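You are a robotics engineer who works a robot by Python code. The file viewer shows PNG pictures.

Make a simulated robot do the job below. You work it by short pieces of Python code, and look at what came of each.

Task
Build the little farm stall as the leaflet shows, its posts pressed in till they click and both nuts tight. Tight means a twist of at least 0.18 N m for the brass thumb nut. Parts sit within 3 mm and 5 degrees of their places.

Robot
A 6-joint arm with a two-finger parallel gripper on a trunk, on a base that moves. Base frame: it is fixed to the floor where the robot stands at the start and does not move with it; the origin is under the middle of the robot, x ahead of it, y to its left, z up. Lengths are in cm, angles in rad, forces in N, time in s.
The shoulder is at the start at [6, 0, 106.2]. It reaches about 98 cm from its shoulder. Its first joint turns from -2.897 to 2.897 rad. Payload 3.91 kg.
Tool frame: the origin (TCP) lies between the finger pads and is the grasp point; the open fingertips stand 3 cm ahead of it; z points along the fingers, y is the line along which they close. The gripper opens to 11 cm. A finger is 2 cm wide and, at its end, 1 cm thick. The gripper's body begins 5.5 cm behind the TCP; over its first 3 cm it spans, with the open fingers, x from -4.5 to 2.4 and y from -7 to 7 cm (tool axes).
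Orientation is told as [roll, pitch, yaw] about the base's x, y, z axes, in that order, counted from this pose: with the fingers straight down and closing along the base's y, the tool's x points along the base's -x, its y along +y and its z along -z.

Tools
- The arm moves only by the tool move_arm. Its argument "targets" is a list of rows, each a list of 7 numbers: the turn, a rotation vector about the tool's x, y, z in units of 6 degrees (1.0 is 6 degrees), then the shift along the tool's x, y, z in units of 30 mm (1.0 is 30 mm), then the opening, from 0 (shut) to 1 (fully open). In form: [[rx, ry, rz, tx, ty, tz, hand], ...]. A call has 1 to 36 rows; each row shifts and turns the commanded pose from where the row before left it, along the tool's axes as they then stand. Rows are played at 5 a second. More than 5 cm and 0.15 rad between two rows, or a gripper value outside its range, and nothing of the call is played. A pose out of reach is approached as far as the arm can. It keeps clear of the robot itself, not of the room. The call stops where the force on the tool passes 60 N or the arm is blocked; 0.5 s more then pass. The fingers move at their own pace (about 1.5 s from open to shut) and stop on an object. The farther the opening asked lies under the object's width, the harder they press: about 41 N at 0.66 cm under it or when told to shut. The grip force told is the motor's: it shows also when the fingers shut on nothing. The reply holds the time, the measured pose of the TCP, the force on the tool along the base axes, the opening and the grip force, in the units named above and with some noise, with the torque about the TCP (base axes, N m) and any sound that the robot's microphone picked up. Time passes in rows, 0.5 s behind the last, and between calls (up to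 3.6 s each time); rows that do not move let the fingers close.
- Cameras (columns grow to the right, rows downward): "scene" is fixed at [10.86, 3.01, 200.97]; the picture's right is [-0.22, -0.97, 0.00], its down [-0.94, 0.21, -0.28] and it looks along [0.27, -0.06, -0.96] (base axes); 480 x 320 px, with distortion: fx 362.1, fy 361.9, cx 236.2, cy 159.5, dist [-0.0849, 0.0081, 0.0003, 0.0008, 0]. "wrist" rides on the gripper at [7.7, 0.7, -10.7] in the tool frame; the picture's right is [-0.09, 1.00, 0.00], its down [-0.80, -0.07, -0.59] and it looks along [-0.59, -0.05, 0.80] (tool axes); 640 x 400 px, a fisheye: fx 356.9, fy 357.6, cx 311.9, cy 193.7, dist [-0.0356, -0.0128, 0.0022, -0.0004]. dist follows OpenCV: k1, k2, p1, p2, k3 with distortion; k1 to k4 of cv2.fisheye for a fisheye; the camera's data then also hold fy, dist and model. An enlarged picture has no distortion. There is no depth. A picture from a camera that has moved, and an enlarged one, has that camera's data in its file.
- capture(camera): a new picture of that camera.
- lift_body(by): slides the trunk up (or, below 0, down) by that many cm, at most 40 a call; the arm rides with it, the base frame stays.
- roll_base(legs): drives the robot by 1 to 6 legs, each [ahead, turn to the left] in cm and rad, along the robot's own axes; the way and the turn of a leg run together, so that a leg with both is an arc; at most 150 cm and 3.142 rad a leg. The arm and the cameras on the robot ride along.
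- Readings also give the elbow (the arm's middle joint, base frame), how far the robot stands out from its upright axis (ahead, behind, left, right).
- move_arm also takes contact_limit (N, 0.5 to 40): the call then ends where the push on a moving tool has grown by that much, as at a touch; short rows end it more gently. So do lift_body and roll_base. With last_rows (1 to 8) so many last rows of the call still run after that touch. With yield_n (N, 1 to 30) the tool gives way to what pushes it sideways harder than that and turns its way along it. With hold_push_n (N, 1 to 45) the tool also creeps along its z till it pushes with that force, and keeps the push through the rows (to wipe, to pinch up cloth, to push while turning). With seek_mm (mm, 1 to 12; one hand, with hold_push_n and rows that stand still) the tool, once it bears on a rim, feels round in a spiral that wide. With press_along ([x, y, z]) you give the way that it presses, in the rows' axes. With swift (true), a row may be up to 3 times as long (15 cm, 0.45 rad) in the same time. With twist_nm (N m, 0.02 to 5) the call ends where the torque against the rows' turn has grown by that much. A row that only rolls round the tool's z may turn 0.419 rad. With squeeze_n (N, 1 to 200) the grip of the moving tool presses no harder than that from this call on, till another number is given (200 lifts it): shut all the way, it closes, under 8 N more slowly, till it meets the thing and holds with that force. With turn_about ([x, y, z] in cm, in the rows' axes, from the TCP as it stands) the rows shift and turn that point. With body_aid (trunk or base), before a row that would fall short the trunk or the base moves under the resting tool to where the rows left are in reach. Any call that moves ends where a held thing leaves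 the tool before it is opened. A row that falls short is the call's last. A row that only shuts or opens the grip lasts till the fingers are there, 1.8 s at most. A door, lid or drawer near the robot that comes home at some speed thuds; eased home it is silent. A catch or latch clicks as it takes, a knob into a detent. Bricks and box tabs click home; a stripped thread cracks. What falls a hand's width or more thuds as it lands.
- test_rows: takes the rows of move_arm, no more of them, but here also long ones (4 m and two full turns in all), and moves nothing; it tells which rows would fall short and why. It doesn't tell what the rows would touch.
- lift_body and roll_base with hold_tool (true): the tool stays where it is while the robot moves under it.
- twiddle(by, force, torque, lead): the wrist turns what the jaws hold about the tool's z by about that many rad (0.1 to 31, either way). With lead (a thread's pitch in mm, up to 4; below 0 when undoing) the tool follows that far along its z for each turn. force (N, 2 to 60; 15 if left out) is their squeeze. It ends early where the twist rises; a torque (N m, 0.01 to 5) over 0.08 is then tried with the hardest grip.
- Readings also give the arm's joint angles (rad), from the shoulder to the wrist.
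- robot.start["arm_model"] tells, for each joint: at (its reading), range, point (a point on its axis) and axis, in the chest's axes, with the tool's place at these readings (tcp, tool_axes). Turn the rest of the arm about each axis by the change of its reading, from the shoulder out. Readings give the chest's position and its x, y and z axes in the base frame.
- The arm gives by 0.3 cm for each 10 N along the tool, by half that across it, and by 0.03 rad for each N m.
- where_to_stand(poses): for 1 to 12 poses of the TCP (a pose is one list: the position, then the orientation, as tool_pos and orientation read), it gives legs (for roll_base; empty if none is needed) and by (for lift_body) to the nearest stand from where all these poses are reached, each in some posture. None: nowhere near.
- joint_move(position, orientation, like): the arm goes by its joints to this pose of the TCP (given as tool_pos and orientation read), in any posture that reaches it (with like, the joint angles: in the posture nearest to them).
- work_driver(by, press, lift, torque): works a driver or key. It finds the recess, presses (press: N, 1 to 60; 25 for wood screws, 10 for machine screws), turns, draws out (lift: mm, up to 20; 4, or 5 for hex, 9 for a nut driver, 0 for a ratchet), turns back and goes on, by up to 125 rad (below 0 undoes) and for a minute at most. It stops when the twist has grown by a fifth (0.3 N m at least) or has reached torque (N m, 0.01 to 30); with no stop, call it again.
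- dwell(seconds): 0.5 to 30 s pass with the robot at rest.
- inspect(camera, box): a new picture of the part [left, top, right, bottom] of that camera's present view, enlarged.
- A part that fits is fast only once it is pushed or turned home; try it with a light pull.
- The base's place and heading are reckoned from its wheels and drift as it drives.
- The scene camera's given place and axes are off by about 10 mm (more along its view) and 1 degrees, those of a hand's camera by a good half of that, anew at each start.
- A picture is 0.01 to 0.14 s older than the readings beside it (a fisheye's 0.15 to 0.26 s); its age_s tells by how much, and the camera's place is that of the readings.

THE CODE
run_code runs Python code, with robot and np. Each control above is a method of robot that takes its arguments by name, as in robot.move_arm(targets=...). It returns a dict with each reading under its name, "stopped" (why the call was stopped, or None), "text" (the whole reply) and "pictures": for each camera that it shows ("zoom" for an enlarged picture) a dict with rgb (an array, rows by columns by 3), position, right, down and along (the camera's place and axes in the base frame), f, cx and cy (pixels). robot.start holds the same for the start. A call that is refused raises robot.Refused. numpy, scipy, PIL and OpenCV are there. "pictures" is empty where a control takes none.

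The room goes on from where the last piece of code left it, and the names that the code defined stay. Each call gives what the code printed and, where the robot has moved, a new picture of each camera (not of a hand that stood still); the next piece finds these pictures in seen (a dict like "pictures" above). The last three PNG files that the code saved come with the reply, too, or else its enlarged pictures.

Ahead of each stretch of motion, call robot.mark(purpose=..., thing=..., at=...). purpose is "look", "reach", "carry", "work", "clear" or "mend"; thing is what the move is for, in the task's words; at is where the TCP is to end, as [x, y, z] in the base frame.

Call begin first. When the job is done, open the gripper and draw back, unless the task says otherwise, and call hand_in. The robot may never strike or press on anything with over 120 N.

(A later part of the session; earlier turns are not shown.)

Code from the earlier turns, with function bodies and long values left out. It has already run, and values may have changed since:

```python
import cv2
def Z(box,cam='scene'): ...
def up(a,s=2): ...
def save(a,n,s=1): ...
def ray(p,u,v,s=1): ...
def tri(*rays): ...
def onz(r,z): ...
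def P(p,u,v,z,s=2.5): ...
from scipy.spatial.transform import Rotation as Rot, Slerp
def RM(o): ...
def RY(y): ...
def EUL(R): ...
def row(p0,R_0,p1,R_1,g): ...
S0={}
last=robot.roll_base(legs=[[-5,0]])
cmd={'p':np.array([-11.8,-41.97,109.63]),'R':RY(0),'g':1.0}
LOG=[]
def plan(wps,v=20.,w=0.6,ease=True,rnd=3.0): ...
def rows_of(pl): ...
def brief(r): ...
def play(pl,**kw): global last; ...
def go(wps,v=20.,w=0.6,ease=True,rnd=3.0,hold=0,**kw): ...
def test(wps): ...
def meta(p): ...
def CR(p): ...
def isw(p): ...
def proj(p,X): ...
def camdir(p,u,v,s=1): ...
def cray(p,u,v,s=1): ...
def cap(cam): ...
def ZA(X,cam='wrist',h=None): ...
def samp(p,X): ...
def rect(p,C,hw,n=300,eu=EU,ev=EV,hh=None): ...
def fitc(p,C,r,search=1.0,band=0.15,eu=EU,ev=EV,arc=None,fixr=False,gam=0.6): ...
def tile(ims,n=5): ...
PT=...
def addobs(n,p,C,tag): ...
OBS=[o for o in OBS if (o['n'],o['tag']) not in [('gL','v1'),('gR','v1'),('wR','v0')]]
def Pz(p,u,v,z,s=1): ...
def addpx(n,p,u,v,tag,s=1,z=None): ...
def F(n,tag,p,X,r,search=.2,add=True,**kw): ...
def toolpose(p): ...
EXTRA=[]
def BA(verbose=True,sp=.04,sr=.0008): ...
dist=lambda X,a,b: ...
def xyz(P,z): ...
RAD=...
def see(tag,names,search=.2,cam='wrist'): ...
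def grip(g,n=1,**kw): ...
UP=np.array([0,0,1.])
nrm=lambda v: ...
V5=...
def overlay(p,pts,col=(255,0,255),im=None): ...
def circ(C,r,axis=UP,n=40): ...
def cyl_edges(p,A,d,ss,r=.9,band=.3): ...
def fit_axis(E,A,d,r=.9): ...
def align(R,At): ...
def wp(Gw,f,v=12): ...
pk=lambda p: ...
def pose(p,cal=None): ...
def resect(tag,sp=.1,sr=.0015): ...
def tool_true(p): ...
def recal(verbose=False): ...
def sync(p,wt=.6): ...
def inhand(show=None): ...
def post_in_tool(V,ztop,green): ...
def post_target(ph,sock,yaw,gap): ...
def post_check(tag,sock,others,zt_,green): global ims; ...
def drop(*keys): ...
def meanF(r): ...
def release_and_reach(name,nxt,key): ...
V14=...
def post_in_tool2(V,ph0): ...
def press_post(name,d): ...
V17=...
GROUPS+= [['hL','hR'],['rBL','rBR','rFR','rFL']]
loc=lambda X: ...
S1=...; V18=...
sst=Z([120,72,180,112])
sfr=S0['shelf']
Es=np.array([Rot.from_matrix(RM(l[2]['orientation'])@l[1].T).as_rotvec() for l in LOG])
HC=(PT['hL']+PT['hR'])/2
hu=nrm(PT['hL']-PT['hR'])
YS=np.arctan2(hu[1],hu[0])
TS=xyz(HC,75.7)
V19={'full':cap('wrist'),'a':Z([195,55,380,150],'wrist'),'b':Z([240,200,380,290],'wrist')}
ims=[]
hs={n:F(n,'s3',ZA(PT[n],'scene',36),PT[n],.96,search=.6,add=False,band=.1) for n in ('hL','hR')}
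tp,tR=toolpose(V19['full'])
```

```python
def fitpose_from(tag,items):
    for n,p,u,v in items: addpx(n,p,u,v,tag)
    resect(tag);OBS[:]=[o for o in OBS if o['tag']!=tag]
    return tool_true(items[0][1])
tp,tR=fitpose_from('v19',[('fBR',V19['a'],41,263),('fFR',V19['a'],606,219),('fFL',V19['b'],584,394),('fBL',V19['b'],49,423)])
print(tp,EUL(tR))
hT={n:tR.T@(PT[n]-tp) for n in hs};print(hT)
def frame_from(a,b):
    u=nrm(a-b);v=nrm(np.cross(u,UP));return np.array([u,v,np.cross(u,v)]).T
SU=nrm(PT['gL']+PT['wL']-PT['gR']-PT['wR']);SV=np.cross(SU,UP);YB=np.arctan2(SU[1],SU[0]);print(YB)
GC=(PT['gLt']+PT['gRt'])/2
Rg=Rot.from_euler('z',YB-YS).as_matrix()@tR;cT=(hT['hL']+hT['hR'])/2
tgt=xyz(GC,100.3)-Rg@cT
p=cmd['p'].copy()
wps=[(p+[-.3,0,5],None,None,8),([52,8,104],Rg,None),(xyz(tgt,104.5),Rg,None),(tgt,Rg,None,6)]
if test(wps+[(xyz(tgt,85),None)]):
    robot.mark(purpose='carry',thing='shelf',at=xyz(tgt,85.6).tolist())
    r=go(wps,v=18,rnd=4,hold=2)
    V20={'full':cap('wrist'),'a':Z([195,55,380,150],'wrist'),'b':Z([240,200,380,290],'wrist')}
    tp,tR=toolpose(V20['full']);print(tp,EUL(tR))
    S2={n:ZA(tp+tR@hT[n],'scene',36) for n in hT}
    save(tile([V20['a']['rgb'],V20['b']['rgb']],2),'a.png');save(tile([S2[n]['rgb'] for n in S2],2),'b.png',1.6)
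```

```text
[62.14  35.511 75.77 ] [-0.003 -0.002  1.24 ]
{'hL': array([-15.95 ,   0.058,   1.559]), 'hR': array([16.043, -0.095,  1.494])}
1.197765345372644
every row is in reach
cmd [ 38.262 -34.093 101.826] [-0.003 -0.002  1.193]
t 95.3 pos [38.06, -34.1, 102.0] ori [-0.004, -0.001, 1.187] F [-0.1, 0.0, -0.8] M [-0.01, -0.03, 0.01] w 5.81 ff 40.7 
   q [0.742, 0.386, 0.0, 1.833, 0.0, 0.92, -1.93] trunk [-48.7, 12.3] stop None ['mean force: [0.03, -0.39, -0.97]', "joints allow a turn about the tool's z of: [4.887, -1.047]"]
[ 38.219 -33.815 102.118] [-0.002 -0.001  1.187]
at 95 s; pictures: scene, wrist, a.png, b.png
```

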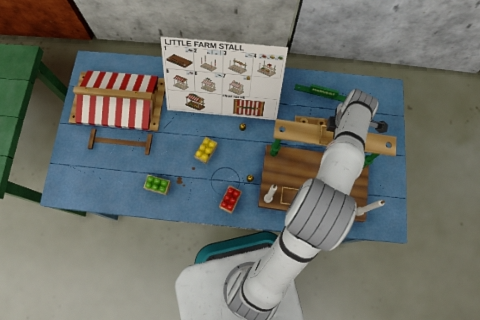

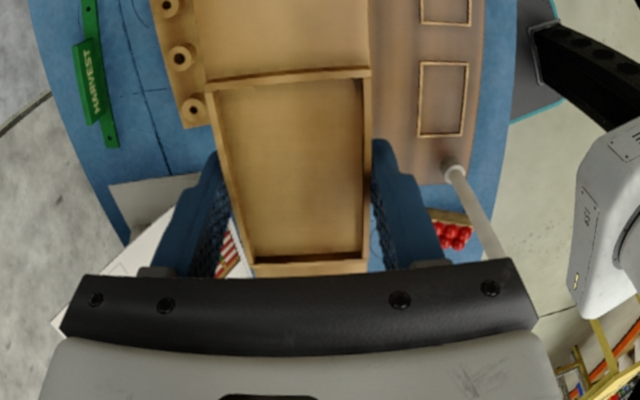

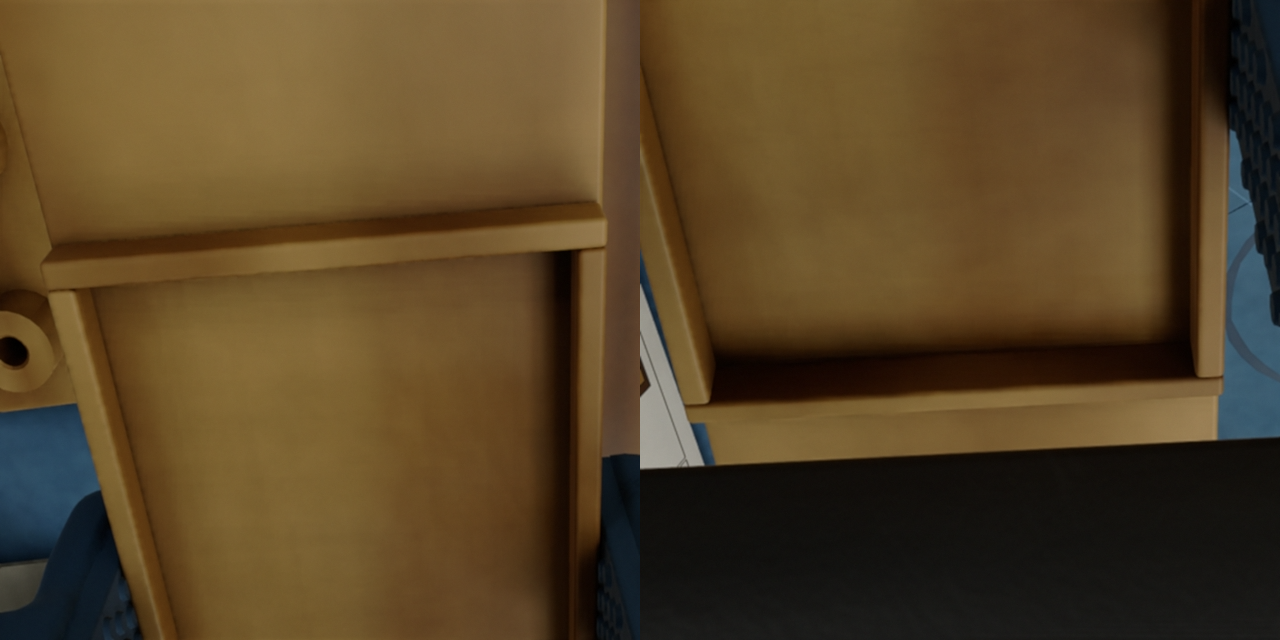

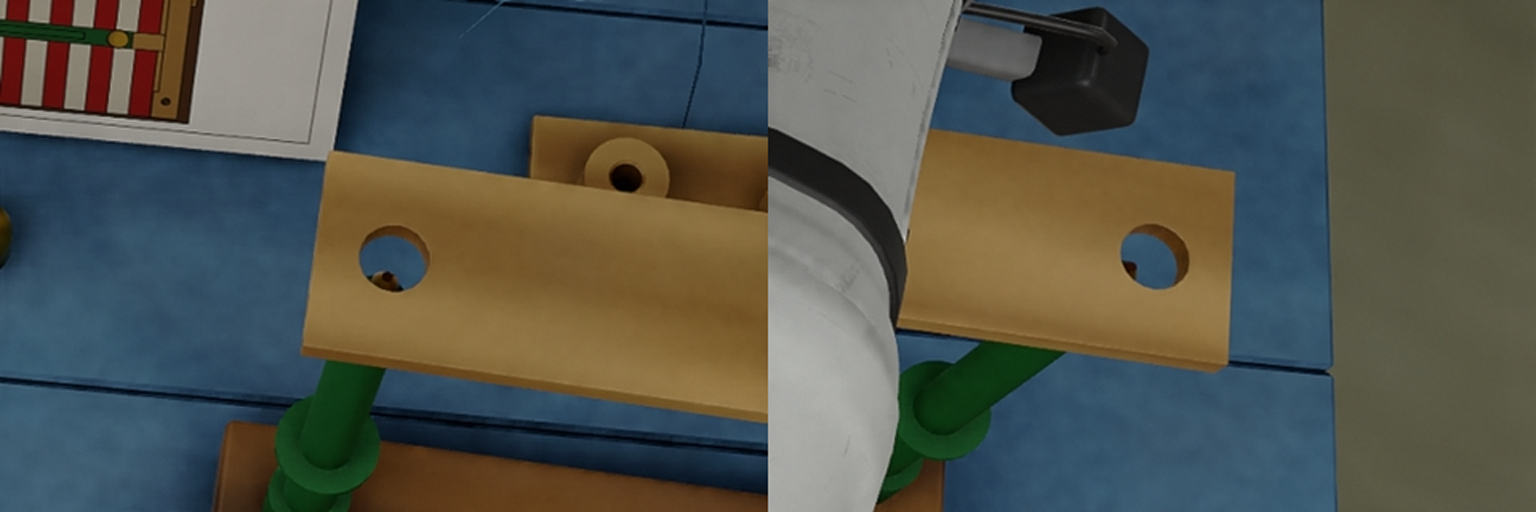

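```python
ims=[];see('v20',['wL','w1b','g1b','w2b','sL'],.4)
V20['frL']=Z([405,52,485,145],'wrist');V20['sign']=Z([66,0,126,155],'wrist')
recal()
tp,tR=tool_true(V20['full']);print(tp,EUL(tR))
for n,g in (('hL','gLt'),('hR','gRt')):
    X=tp+tR@hT[n];C=F(n,'s4',S2[n],X,.96,search=.5,add=False,band=.1);print('   wrist',X-PT[g],'scene',C-PT[g])
save(tile(ims,4),'a.png')
```

```text
wL v20 [ 28.254 -12.682  77.738] 1.409 0.0041
w1b v20 [ 53.67  -33.327  74.946] 1.505 0.0041
g1b v20 [ 51.539 -39.609  74.948] 1.504 0.004
w2b v20 [ 49.409 -45.887  74.948] 1.504 0.0041
sL v20 [ 68.831 -36.193  72.532] 0.374 0.0041
cost 30.817466503777247 n 532
w [  3.032   5.809 -10.352] [ 0.442 -0.431 -0.325] +- [0.881 0.791 0.971] [0.021 0.057 0.083]
s [-8.19   2.957  0.863] [ 0.336 -0.06  -0.281] +- [0.756 0.641 0.943] [0.087 0.106 0.102]
fing [1.01  0.062 2.906]
worst [('fFL', 'v18', 0.05), ('fFL', 's', 0.049), ('lc', 's', 0.04), ('lc', 'v4', 0.036), ('fBR', 's', 0.033)]
[ 38.194 -33.92  101.967] [-0.003  0.     1.188]
hL s4 [ 44.065 -19.221 100.402] 0.979 0.006
   wrist [0.028 0.125 3.836] scene [-0.015  0.011  3.836]
hR s4 [ 32.213 -48.982 100.48 ] 0.978 0.0063
   wrist [-0.119  0.184  3.914] scene [-0.194  0.039  3.914]
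at 95 s; pictures: a.png
```

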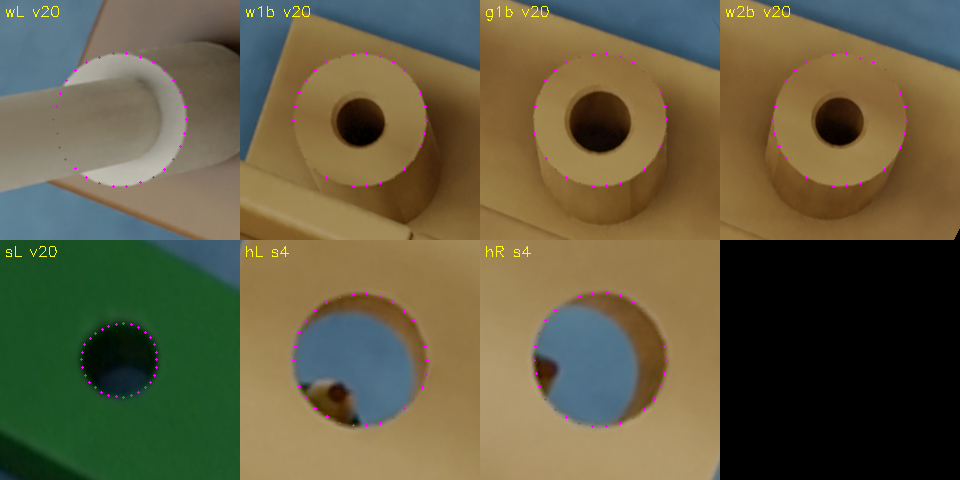

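```python
Rz=lambda a:Rot.from_euler('z',a).as_matrix()
p=cmd['p'].copy();R=Rz(.0065)@cmd['R']
r=go([(p+[.09,-.05,-1],R,None),(p+[.09,-.05,-5.6],R,None)],v=2.5,rnd=.3,hold=2,contact_limit=6)
V21={'full':cap('wrist'),'a':Z([195,55,380,150],'wrist'),'b':Z([240,200,380,290],'wrist')}
tp,tR=toolpose(V21['full']);print(tp,EUL(tR))
S2={n:ZA(tp+tR@hT[n],'scene',36) for n in hT}
save(tile([V21['a']['rgb'],V21['b']['rgb']],2),'a.png');save(tile([S2[n]['rgb'] for n in S2],2),'b.png',1.6)
```

```text
cmd [ 38.352 -34.143  96.226] [-0.003 -0.002  1.199]
t 98.7 pos [38.32, -34.05, 96.38] ori [-0.005, -0.001, 1.196] F [-0.1, -0.4, -0.3] M [-0.03, 0.0, 0.01] w 5.81 ff 40.8 
   q [0.74, 0.468, 0.0, 1.88, 0.002, 0.791, -1.937] trunk [-48.7, 12.3] stop None ['mean force: [0.09, 0.02, -1.22]', "joints allow a turn about the tool's z of: [4.887, -1.047]"]
[ 38.205 -34.076  96.376] [-0.004 -0.     1.195]
at 99 s; pictures: scene, wrist, a.png, b.png
```

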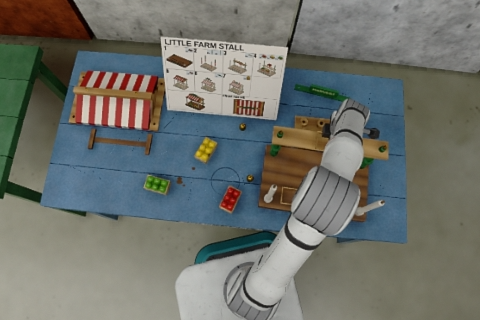

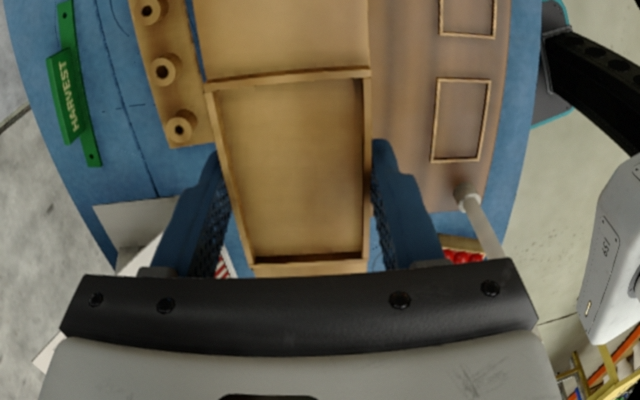

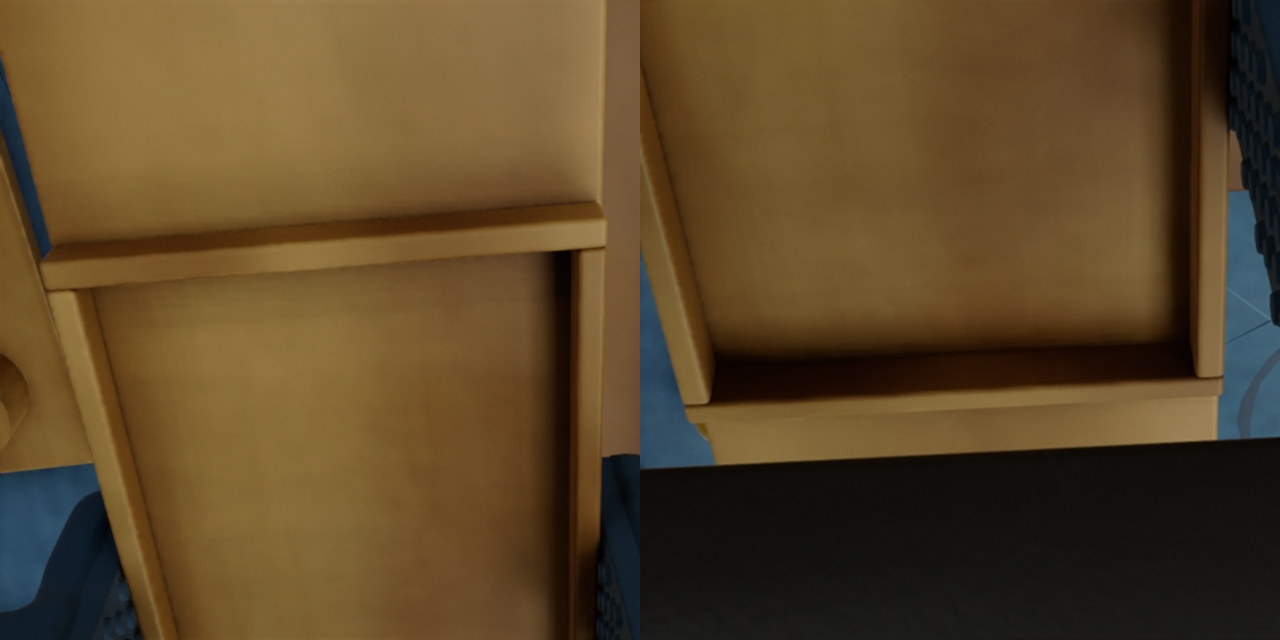

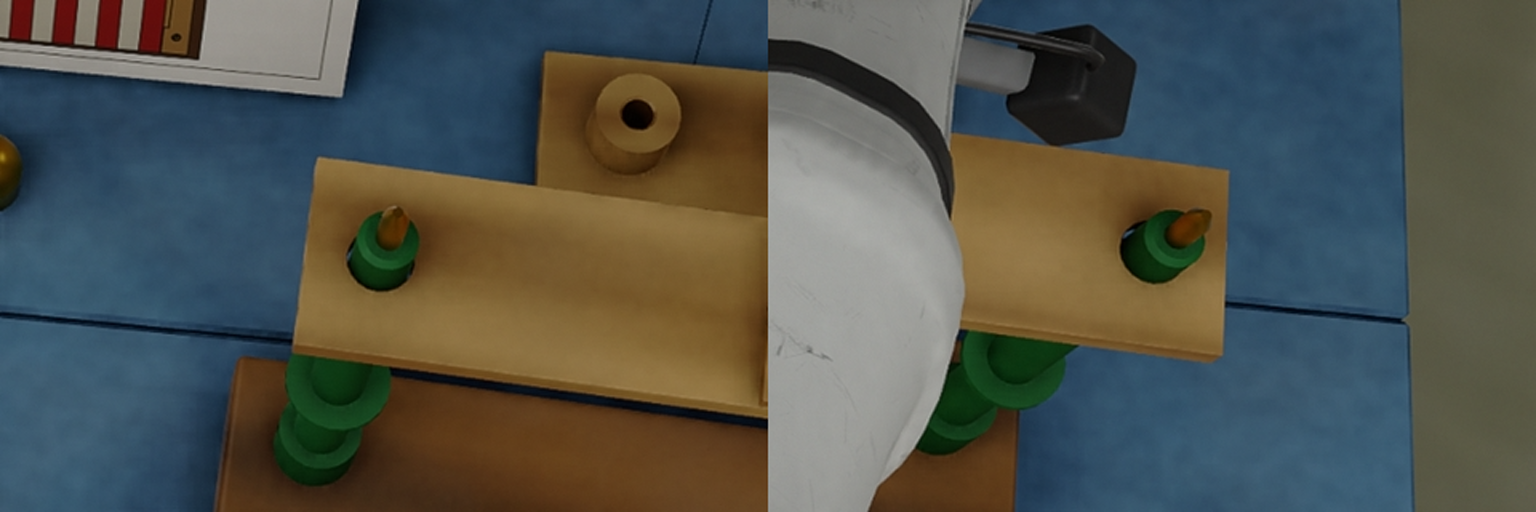

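```python
V21['frL']=Z([420,70,500,170],'wrist');V21['sign']=Z([40,40,110,170],'wrist')
p=cmd['p'].copy()
r=go([(p+[0,0,-10.2],None,None,2.5),(p+[0,0,-11.1],None,None,1.2)],rnd=0,hold=2,contact_limit=4)
V22={'full':cap('wrist'),'a':Z([195,55,380,150],'wrist'),'b':Z([240,200,380,290],'wrist')}
tp,tR=toolpose(V22['full']);print(tp,EUL(tR))
S2={n:ZA(tp+tR@hT[n],'scene',36) for n in hT}
S3={'red':ZA([31.3,0,75],'scene',36),'yel':ZA([51.3,4.6,75],'scene',36),'grn':ZA([42.5,24.3,75],'scene',36)}
save(tile([S2[n]['rgb'] for n in S2],2),'b.png',1.6);save(tile([S3[n]['rgb'] for n in S3],3),'a.png',1)
save(tile([V17[n]['rgb'] for n in S3],3),'c.png',1)
```

```text
cmd [ 38.352 -34.143  85.126] [-0.003 -0.002  1.199]
t 104.5 pos [38.32, -34.02, 85.63] ori [-0.003, -0.002, 1.196] F [-0.4, 0.3, 2.7] M [-0.16, 0.09, -0.16] w 5.81 ff 41.5 
   q [0.742, 0.66, 0.0, 1.918, 0.005, 0.562, -1.941] trunk [-48.7, 12.3] stop stopped in row 27: the force on the tool changed by as much as was asked; the commanded pose now lies on the row's line, as far along as the tool got ["joints allow a turn about the tool's z of: [4.887, -1.047]", "stopped in row 27: the force on the tool changed by as much as was asked; the commanded pose now lies on the row's line, as far along as the tool got"]
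[ 38.266 -33.907  85.782] [-0.001 -0.003  1.194]
at 105 s; pictures: scene, wrist, b.png, a.png, c.png
```

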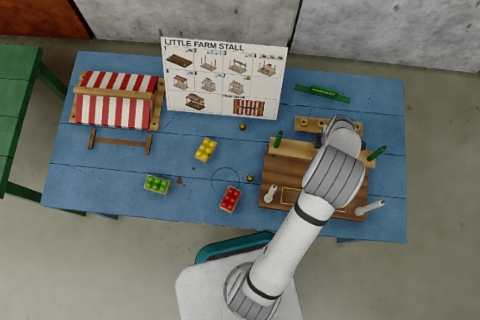

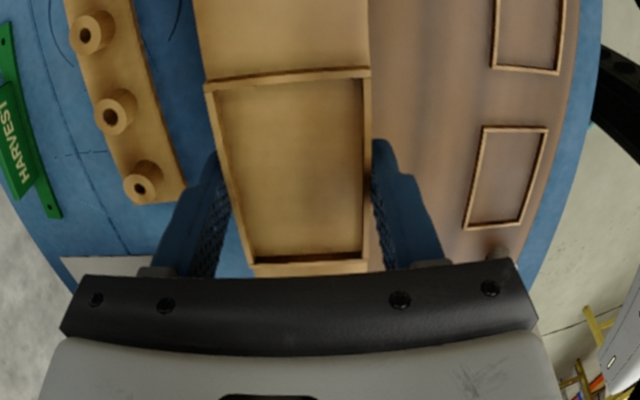

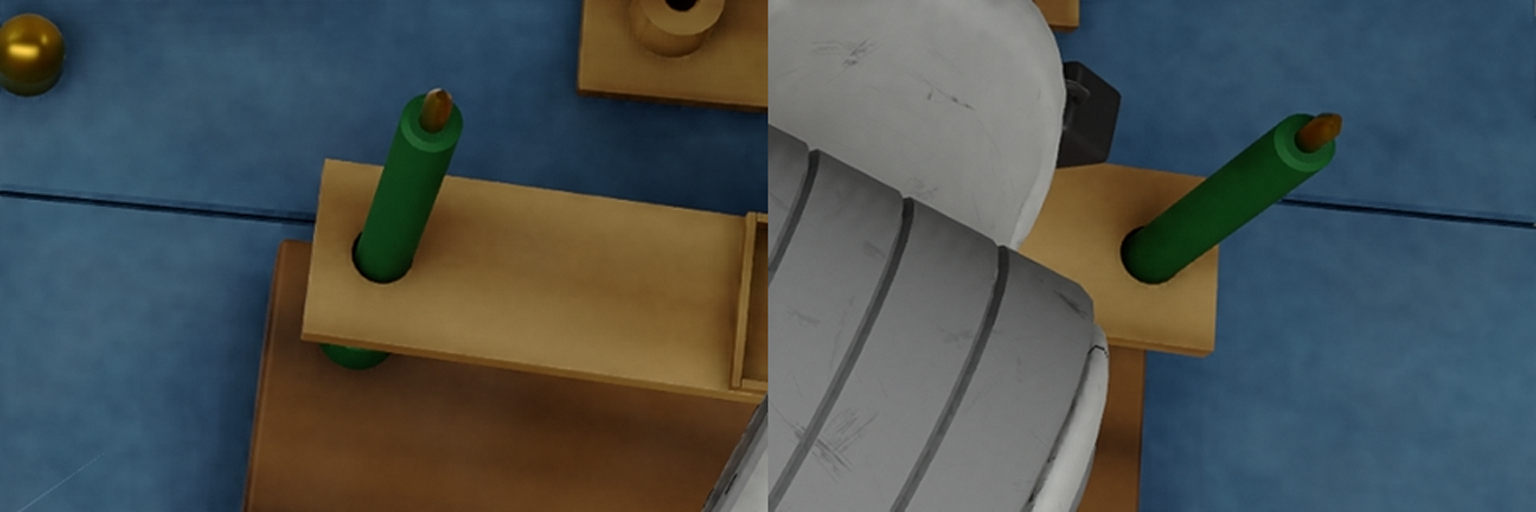

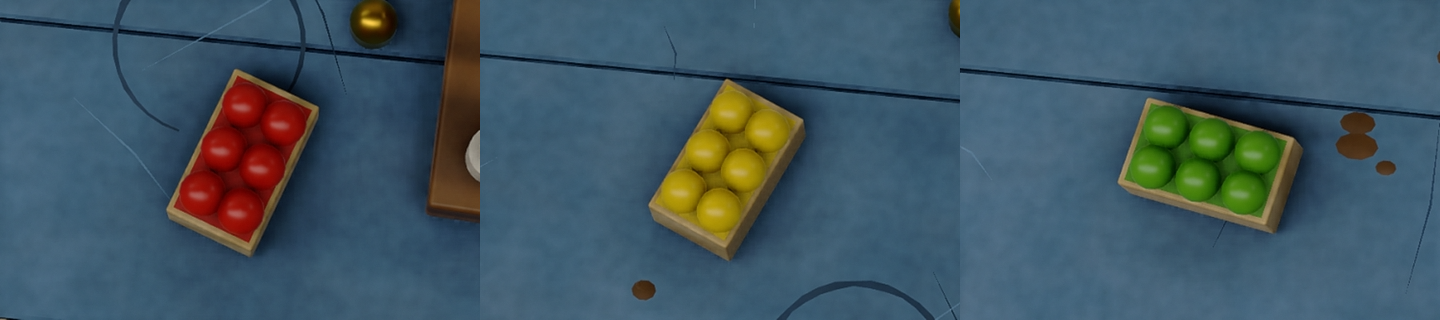

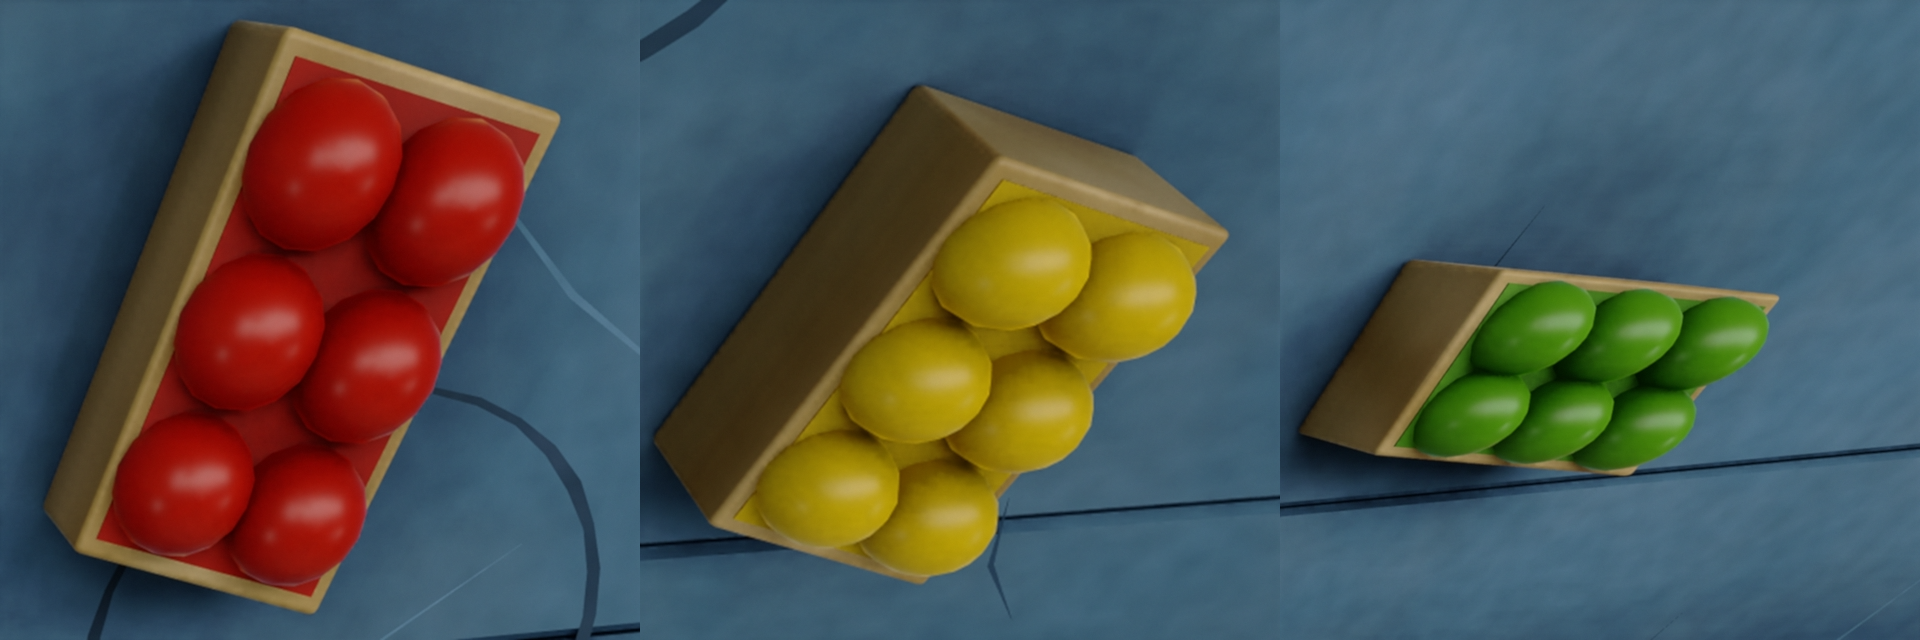

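```python
CRT={}
cs={'red':([(251,251),(167,209),(236,69),(319,107)],[(292,28),(560,113),(316,614),(77,549)]),
    'yel':([(245,247),(169,206),(247,79),(323,119)],[(358,157),(588,235),(284,584),(73,524)]),
    'grn':([(306,224),(158,182),(188,98),(335,138)],[(221,268),(499,296),(353,475),(98,455)])}
for n,(a_,b_) in cs.items():
    Q=[tri(cray(S3[n],*i),cray(V17[n],*j)) for i,j in zip(a_,b_)];X=np.array([q[0] for q in Q]);print(n,X,[q[1][0] for q in Q])
    e1=(X[1]-X[0]+X[2]-X[3])/2;e2=(X[3]-X[0]+X[2]-X[1])/2
    if np.linalg.norm(e1)<np.linalg.norm(e2): e1,e2=e2,e1
    CRT[n]=(X.mean(0),np.arctan2(e1[1],e1[0]));print('  ',CRT[n],np.linalg.norm(e1),np.linalg.norm(e2),np.arctan2(e2[1],e2[0]))
BC=(PT['gL']+PT['wL']+PT['gR']+PT['wR'])/4;SU=nrm(PT['gL']+PT['wL']-PT['gR']-PT['wR']);SV=np.cross(SU,UP);YB=np.arctan2(SU[1],SU[0]);print(BC,YB)
bl=lambda X:np.array([(X-BC)@SU,(X-BC)@SV,X[2]])
bw=lambda u,v,z:xyz(BC+u*SU+v*SV,z)
def grid(im,hw,hh,step=1):
    im=im.copy();H,Wd=im.shape[:2];s=(Wd-1)/(2*hw)
    for a_ in np.arange(-int(hw),hw+1e-6,step):
        for b_ in np.arange(-int(hh),hh+1e-6,step): cv2.circle(im,(int(round((a_+hw)*s)),int(round((b_+hh)*s))),1,(0,255,255) if a_ or b_ else (255,0,0),-1)
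    return im
ims=[grid(rect(p,bw(u,-7.5,75.75),6,601,-SU,-SV,4),6,4) for p,u in ((S0['baseL'],7),(V17['frL'],7),(V20['frL'],7),(S0['baseR'],-7),(V14['frR'],-7),(V17['frR'],-7))]
save(tile(ims,3),'a.png')
```

```text
red [[26.419  0.369 75.265]
 [29.509  4.204 75.02 ]
 [36.012 -0.993 75.26 ]
 [33.018 -4.828 75.16 ]] [0.034, 0.049, 0.004, 0.02]
   (array([31.239, -0.312, 75.176]), np.float64(-0.6706425766525924)) 8.362356253970317 4.895706898943494 0.9002909399837402
yel [[46.408  5.487 74.846]
 [49.58   9.045 75.021]
 [55.764  3.431 75.084]
 [52.564 -0.176 75.001]] [0.008, 0.015, 0.022, 0.033]
   (array([51.079,  4.447, 74.988]), np.float64(-0.7404631200890626)) 8.358793110725756 4.795568965968173 0.843907831144236
grn [[38.096 21.674 74.893]
 [42.156 29.062 74.935]
 [46.397 26.685 75.094]
 [42.396 19.263 75.131]] [0.027, 0.017, 0.025, 0.026]
   (array([42.261, 24.171, 75.013]), np.float64(1.0723688521546864)) 8.431009281076888 4.899486377547922 -0.5109971843000591
[ 30.342 -31.026  77.763] 1.1975855799237143
at 105 s; pictures: a.png
```

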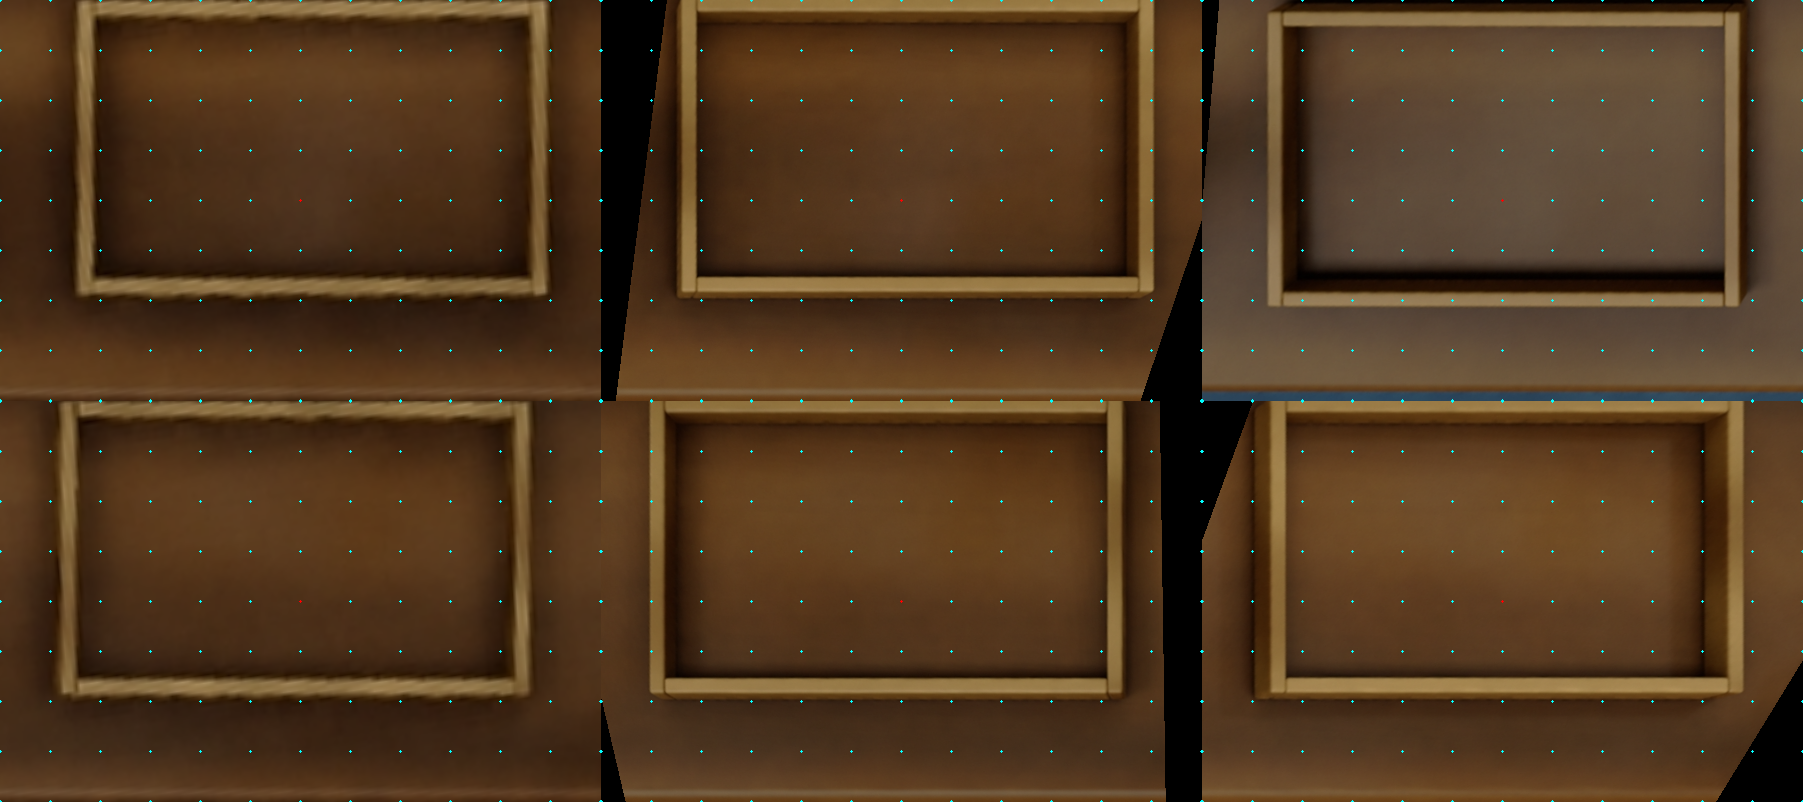

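```python
ims=[grid(rect(p,bw(u,-6.5,76.3),6,601,-SU,-SV,4),6,4) for p,u in ((S0['baseL'],6.8),(V17['frL'],6.8),(V20['frL'],6.8),(S0['baseR'],-6.8),(V14['frR'],-6.8),(V17['frR'],-6.8))]
save(tile(ims,3),'a.png')
def toolgrid(p,tp,tR,s=2.5):
    im=up(p['rgb'],s)
    for z_ in range(-26,4,2):
        for x_ in range(-10,13,2):
            q=(proj(p,tp+tR@np.array([x_,0,z_]))+.5)*s-.5;cv2.circle(im,(int(q[0]),int(q[1])),3 if (x_==0 or z_%10==0) else 2,(255,0,0) if (x_==0 or z_%10==0) else (0,255,255),-1)
    return im
save(toolgrid(V5['s'],*tool_true(V5['full'])),'b.png')
print([ (k,v) for k,v in CRT.items()])
```

```text
[('red', (array([31.239, -0.312, 75.176]), np.float64(-0.6706425766525924))), ('yel', (array([51.079,  4.447, 74.988]), np.float64(-0.7404631200890626))), ('grn', (array([42.261, 24.171, 75.013]), np.float64(1.0723688521546864)))]
at 105 s; pictures: a.png, b.png
```

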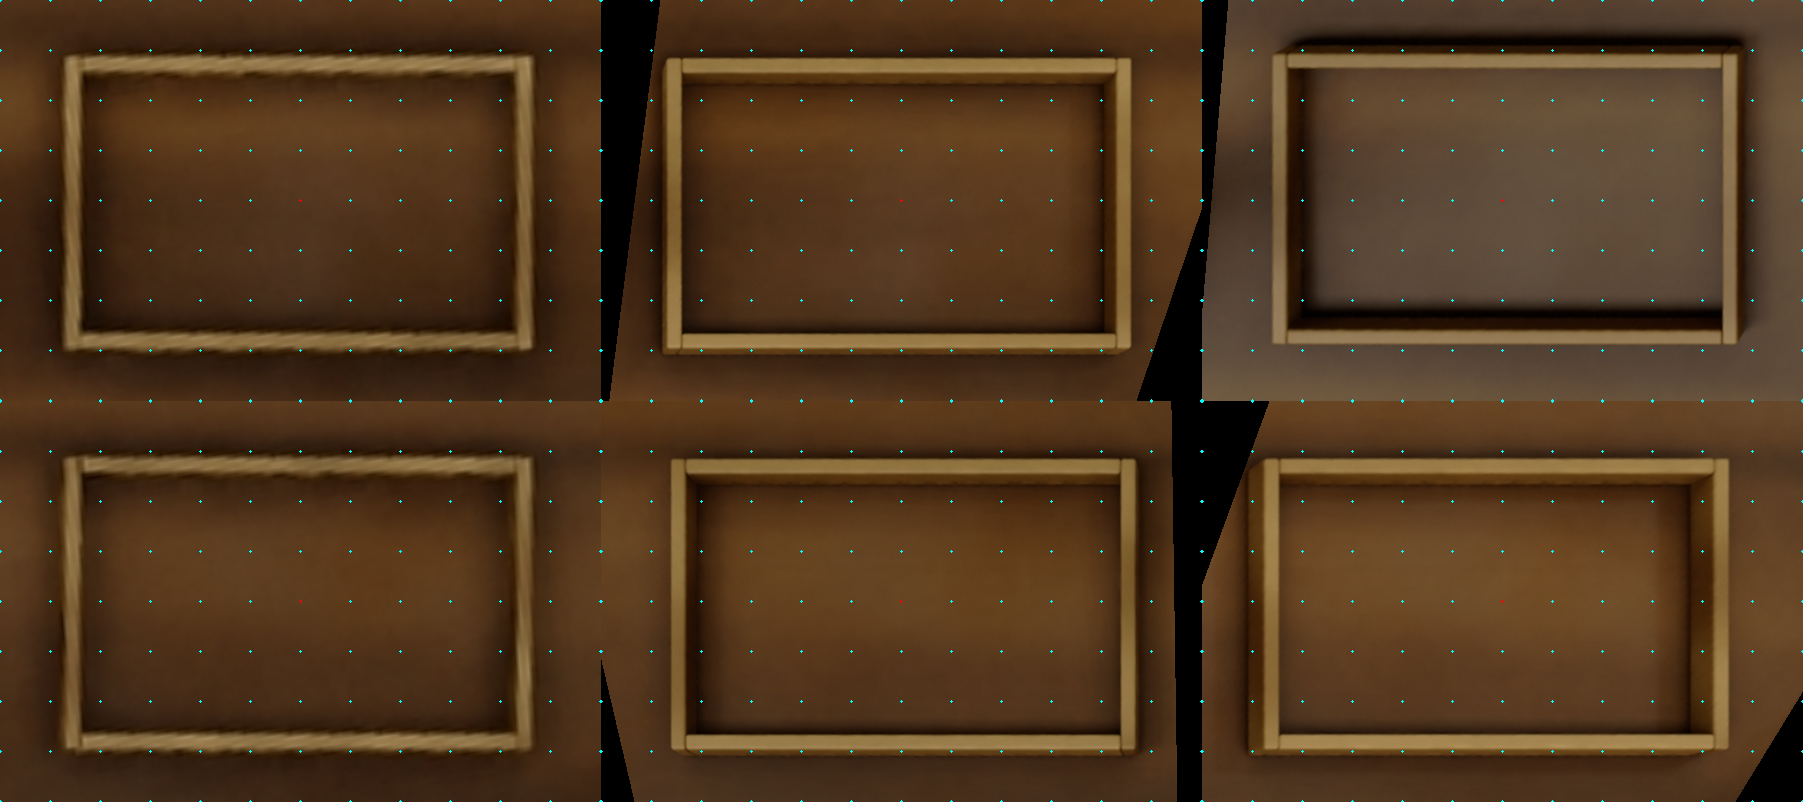

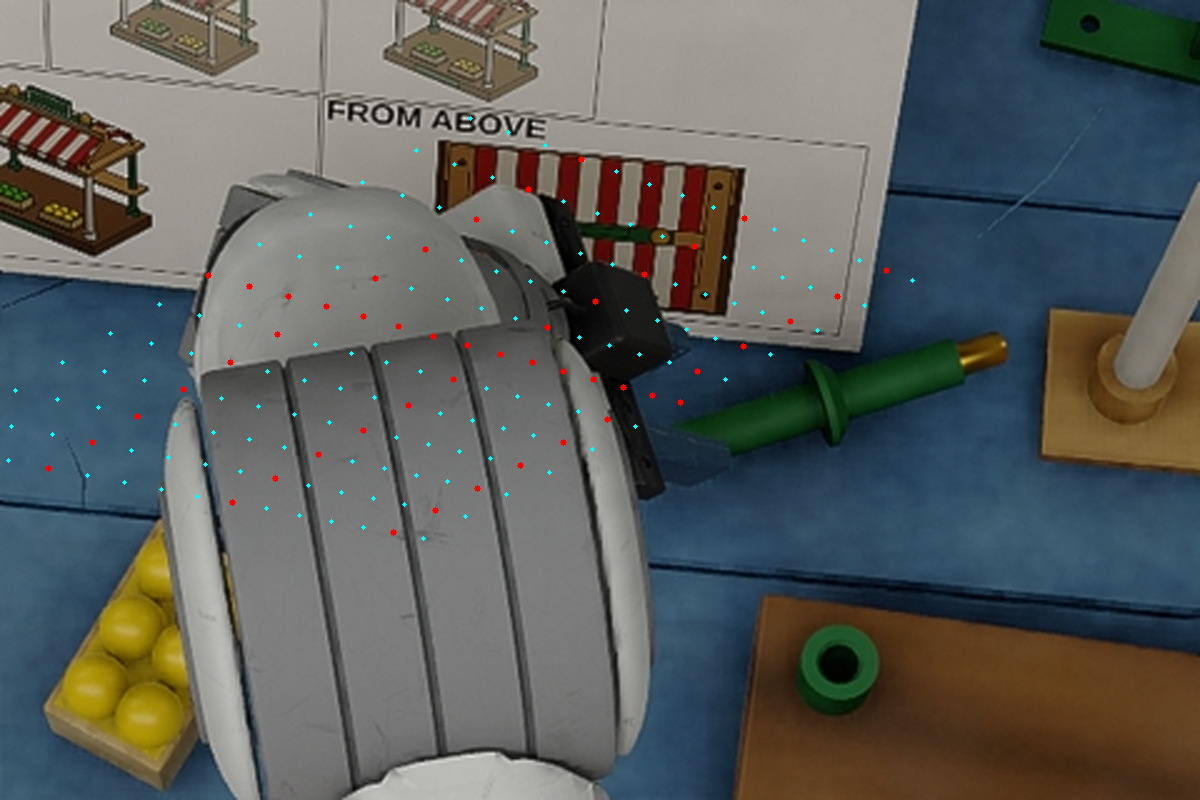

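```python
def seg(a,b,n): return np.linspace(np.array(a,float),np.array(b,float),n)
def quad(a,b,c,n=20,m=20): a,b,c=map(np.array,(a,b,c));return np.array([a+s*(b-a)+t*(c-a) for s in np.linspace(0,1,n) for t in np.linspace(0,1,m)])
OB={n:(seg(xyz(PT[n],76),xyz(PT[n],98.3),46),.9) for n in ('gL','gR','wL','wR')}
OB['leaflet']=(quad([57.4,-24.1,72.4],[70.6,15.6,72.4],[71.7,-28.7,98.4],42,30),.3)
OB['shelf']=(quad(bw(-18.3,5.6,84),bw(18.3,5.6,84),bw(-18.3,11.4,84),38,7),.3)
OB['plate']=(quad(bw(-19,-11.3,75.6),bw(19,-11.3,75.6),bw(-19,11.3,75.6),39,24),.1)
def clearance(pl,held=None,skip=()):
    out={}
    for p,R,g in pl:
        w_=(held[0] if held else g*11)/2
        B={'body':([-4.5,-7,-11],[2.4,7,-5.5]),'box':([-5.6,-2.2,-12],[0,2.2,-7]),'cam':([2,-1.8,-15],[11,2.5,-9]),'f1':([-1,w_,-5.5],[1,w_+1.8,3]),'f2':([-1,-w_-1.8,-5.5],[1,-w_,3])}
        if held: B['held']=held[1:]
        for n,(X,rr) in OB.items():
            if n in skip: continue
            Y=(X-p)@R
            ds={k:np.linalg.norm(np.maximum(0,np.maximum(np.array(lo)-Y,Y-np.array(hi))),axis=1).min()-rr for k,(lo,hi) in B.items()}
            ds['wrist']=np.hypot(np.maximum(0,np.hypot(Y[:,0],Y[:,1])-5),np.maximum(0,np.maximum(-25-Y[:,2],Y[:,2]+11))).min()-rr
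            k=min(ds,key=ds.get)
            if n not in out or ds[k]<out[n][0]: out[n]=(round(float(ds[k]),1),k)
    print('clear',out);return min(v[0] for v in out.values())
def cplan(wps,**kw):
    kw2=dict(kw);kw2['v']=kw.get('v',20)/4;kw2['w']=kw.get('w',.6)/4
    return plan([a if len(a)<4 else (*a[:3],a[3]/4) for a in wps],**kw2)
CRT['red']=(CRT['red'][0],-0.6706);CRT['yel']=(CRT['yel'][0],-0.736);CRT['grn']=(CRT['grn'][0],1.068)
ZC=76.1
p=cmd['p'].copy();tgt=xyz(CRT['red'][0],ZC);Yc=CRT['red'][1]+np.pi
wps=[(xyz(p,91),None,.66,10),(bw(8,0,98.5),RY(1.4),.66),(bw(20,0,98.5),RY(1.85),.66),(bw(27,-5,97),RY(2.2),.66),(xyz(tgt,86),RY(Yc),.66),(xyz(tgt,82),None,.66,9)]
if clearance(cplan(wps),skip=('shelf',))>2 and test(wps+[(tgt,None)]):
    robot.mark(purpose='clear',thing='shelf',at=xyz(p,91).tolist())
    r=grip(.66,2)
    robot.mark(purpose='reach',thing='red crate',at=tgt.tolist())
    r=go(wps,hold=2)
    V23={'full':cap('wrist'),'c':Z([215,25,405,215],'wrist')};tp,tR=toolpose(V23['full']);print(tp,EUL(tR))
    S4={'shelf':Z([255,128,385,180]),'fr':ZA(xyz(GC,84.5),'scene',36),'L':ZA(xyz(PT['gL'],86),'scene',36),'R':ZA(xyz(PT['gR'],86),'scene',36)}
    cu=np.array([np.cos(Yc),np.sin(Yc),0]);cv_=np.cross(cu,UP)
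    save(tile([grid(rect(q,xyz(tgt,75.1),6,601,-cu,-cv_,4),6,4) for q in (V23['c'],S3['red'],V17['red'])],3),'a.png');save(S4['shelf']['rgb'],'b.png',2.5)
```

```text
clear {'gL': (2.3, 'f2'), 'gR': (4.2, 'cam'), 'wL': (2.5, 'f1'), 'wR': (14.2, 'cam'), 'leaflet': (19.5, 'body'), 'plate': (5.5, 'f1')}
every row is in reach
cmd [ 38.32 -34.02  85.63] [-0.003 -0.002  1.199]
t 105.5 pos [38.31, -34.09, 85.65] ori [-0.003, -0.002, 1.196] F [-0.7, 0.5, -0.4] M [0.01, -0.04, -0.03] w 7.23 ff 0.0 
   q [0.742, 0.661, 0.0, 1.916, 0.005, 0.562, -1.943] trunk [-48.7, 12.3] stop None ['mean force: [-0.17, -0.04, 0.01]', "joints allow a turn about the tool's z of: [4.887, -1.047]"]
cmd [31.239 -0.312 82.   ] [0.    0.    2.471]
t 110.2 pos [31.34, -0.49, 82.07] ori [0.005, -0.002, 2.468] F [-0.4, -0.2, 0.1] M [0.01, 0.0, -0.02] w 7.23 ff 0.0 
   q [0.012, 0.52, 0.0, 2.527, -0.024, 0.096, -2.456] trunk [-48.7, 12.3] stop None ['mean force: [0.07, -0.17, 0.03]', "joints allow a turn about the tool's z of: [5.585, -0.524]"]
[31.272 -0.344 82.071] [ 0.003 -0.002  2.468]
at 110 s; pictures: scene, wrist, a.png, b.png
```

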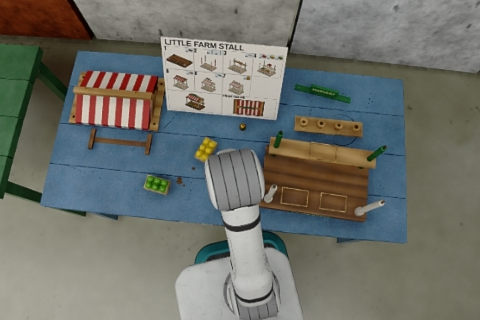

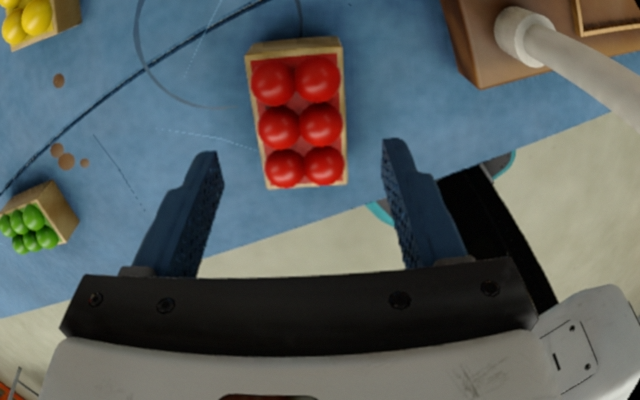

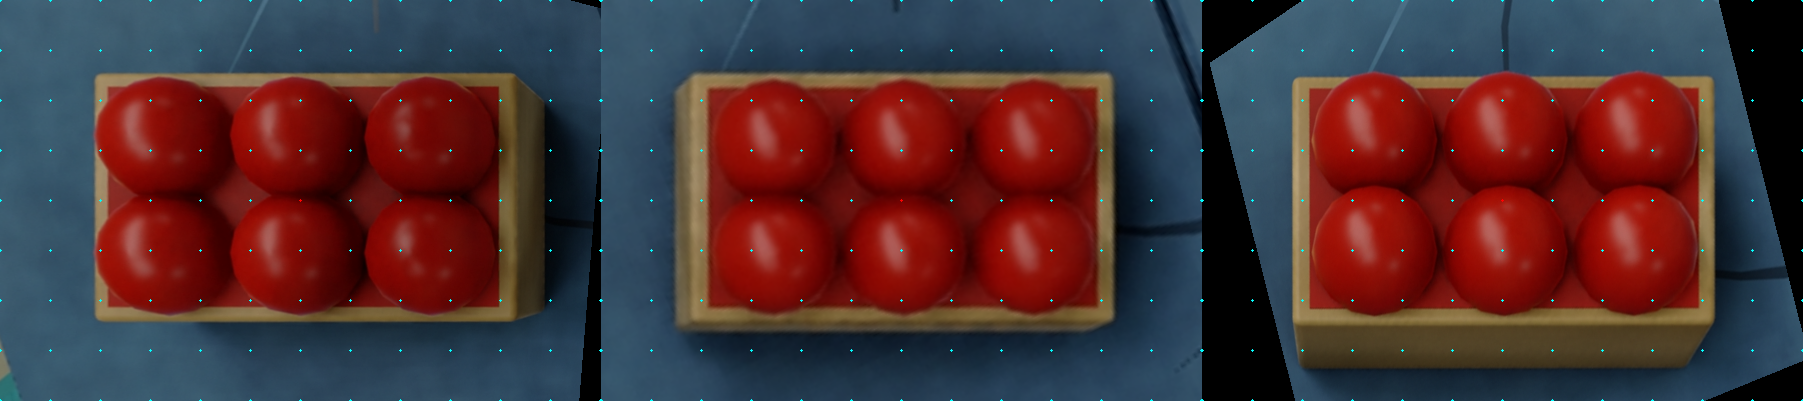

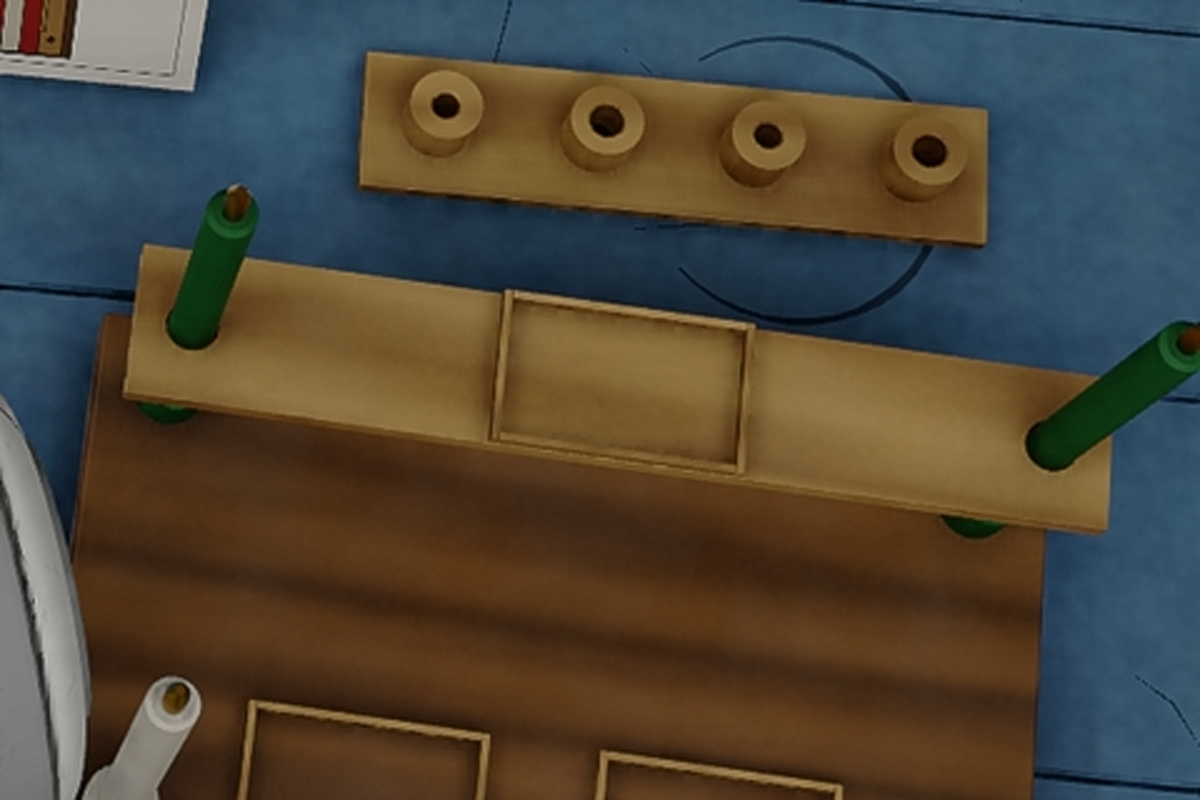

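```python
cmd['R']=Rot.from_rotvec([.002,0,0]).as_matrix()@cmd['R']
tgt=tgt-0.05*cu+0.05*cv_
r=go([(tgt,RY(Yc),None)],v=7)
r=grip(0.33,2)
V24={'full':cap('wrist'),'c':Z([200,70,400,280],'wrist')};tp,tR=toolpose(V24['full']);print(tp,EUL(tR))
ims=[];see('v24',['wL'],.4);print(resect('v24'));tp,tR=tool_true(V24['full']);print(tp,EUL(tR))
save(grid(rect(V24['c'],xyz(tp,75.1),6,1201,tR[:,0],tR[:,1],4),6,4),'a.png');save(ims[0],'b.png')
save(grid(rect(S4['fr'],bw(0,8.5,84.75),6,1201,-SU,-SV,4),6,4),'c.png')
```

```text
cmd [31.31  -0.304 76.1  ] [0.    0.    2.471]
t 112.0 pos [31.43, -0.26, 76.13] ori [0.005, -0.002, 2.468] F [-0.1, 0.3, -0.5] M [-0.01, -0.07, 0.01] w 7.23 ff 0.0 
   q [0.01, 0.721, 0.0, 2.491, 0.035, -0.066, -2.513] trunk [-48.7, 12.3] stop None ["joints allow a turn about the tool's z of: [5.585, -0.524]"]
cmd [31.31  -0.304 76.1  ] [0.    0.    2.471]
t 113.0 pos [31.46, -0.24, 76.11] ori [0.005, 0.0, 2.468] F [0.5, 0.6, -0.3] M [0.04, 0.03, 0.0] w 4.89 ff 40.7 
   q [0.01, 0.721, 0.0, 2.491, 0.031, -0.066, -2.51] trunk [-48.7, 12.3] stop None ['mean force: [0.04, 0.17, 0.01]', "joints allow a turn about the tool's z of: [5.585, -0.524]"]
[31.33  -0.261 75.989] [ 0.003 -0.001  2.469]
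wL v24 [ 28.243 -13.03   77.768] 1.396 0.0045
[ 0.    -0.    -0.    -0.005 -0.012  0.001]
[31.34  -0.264 75.982] [ 0.003 -0.001  2.469]
at 113 s; pictures: scene, wrist, a.png, b.png, c.png
```

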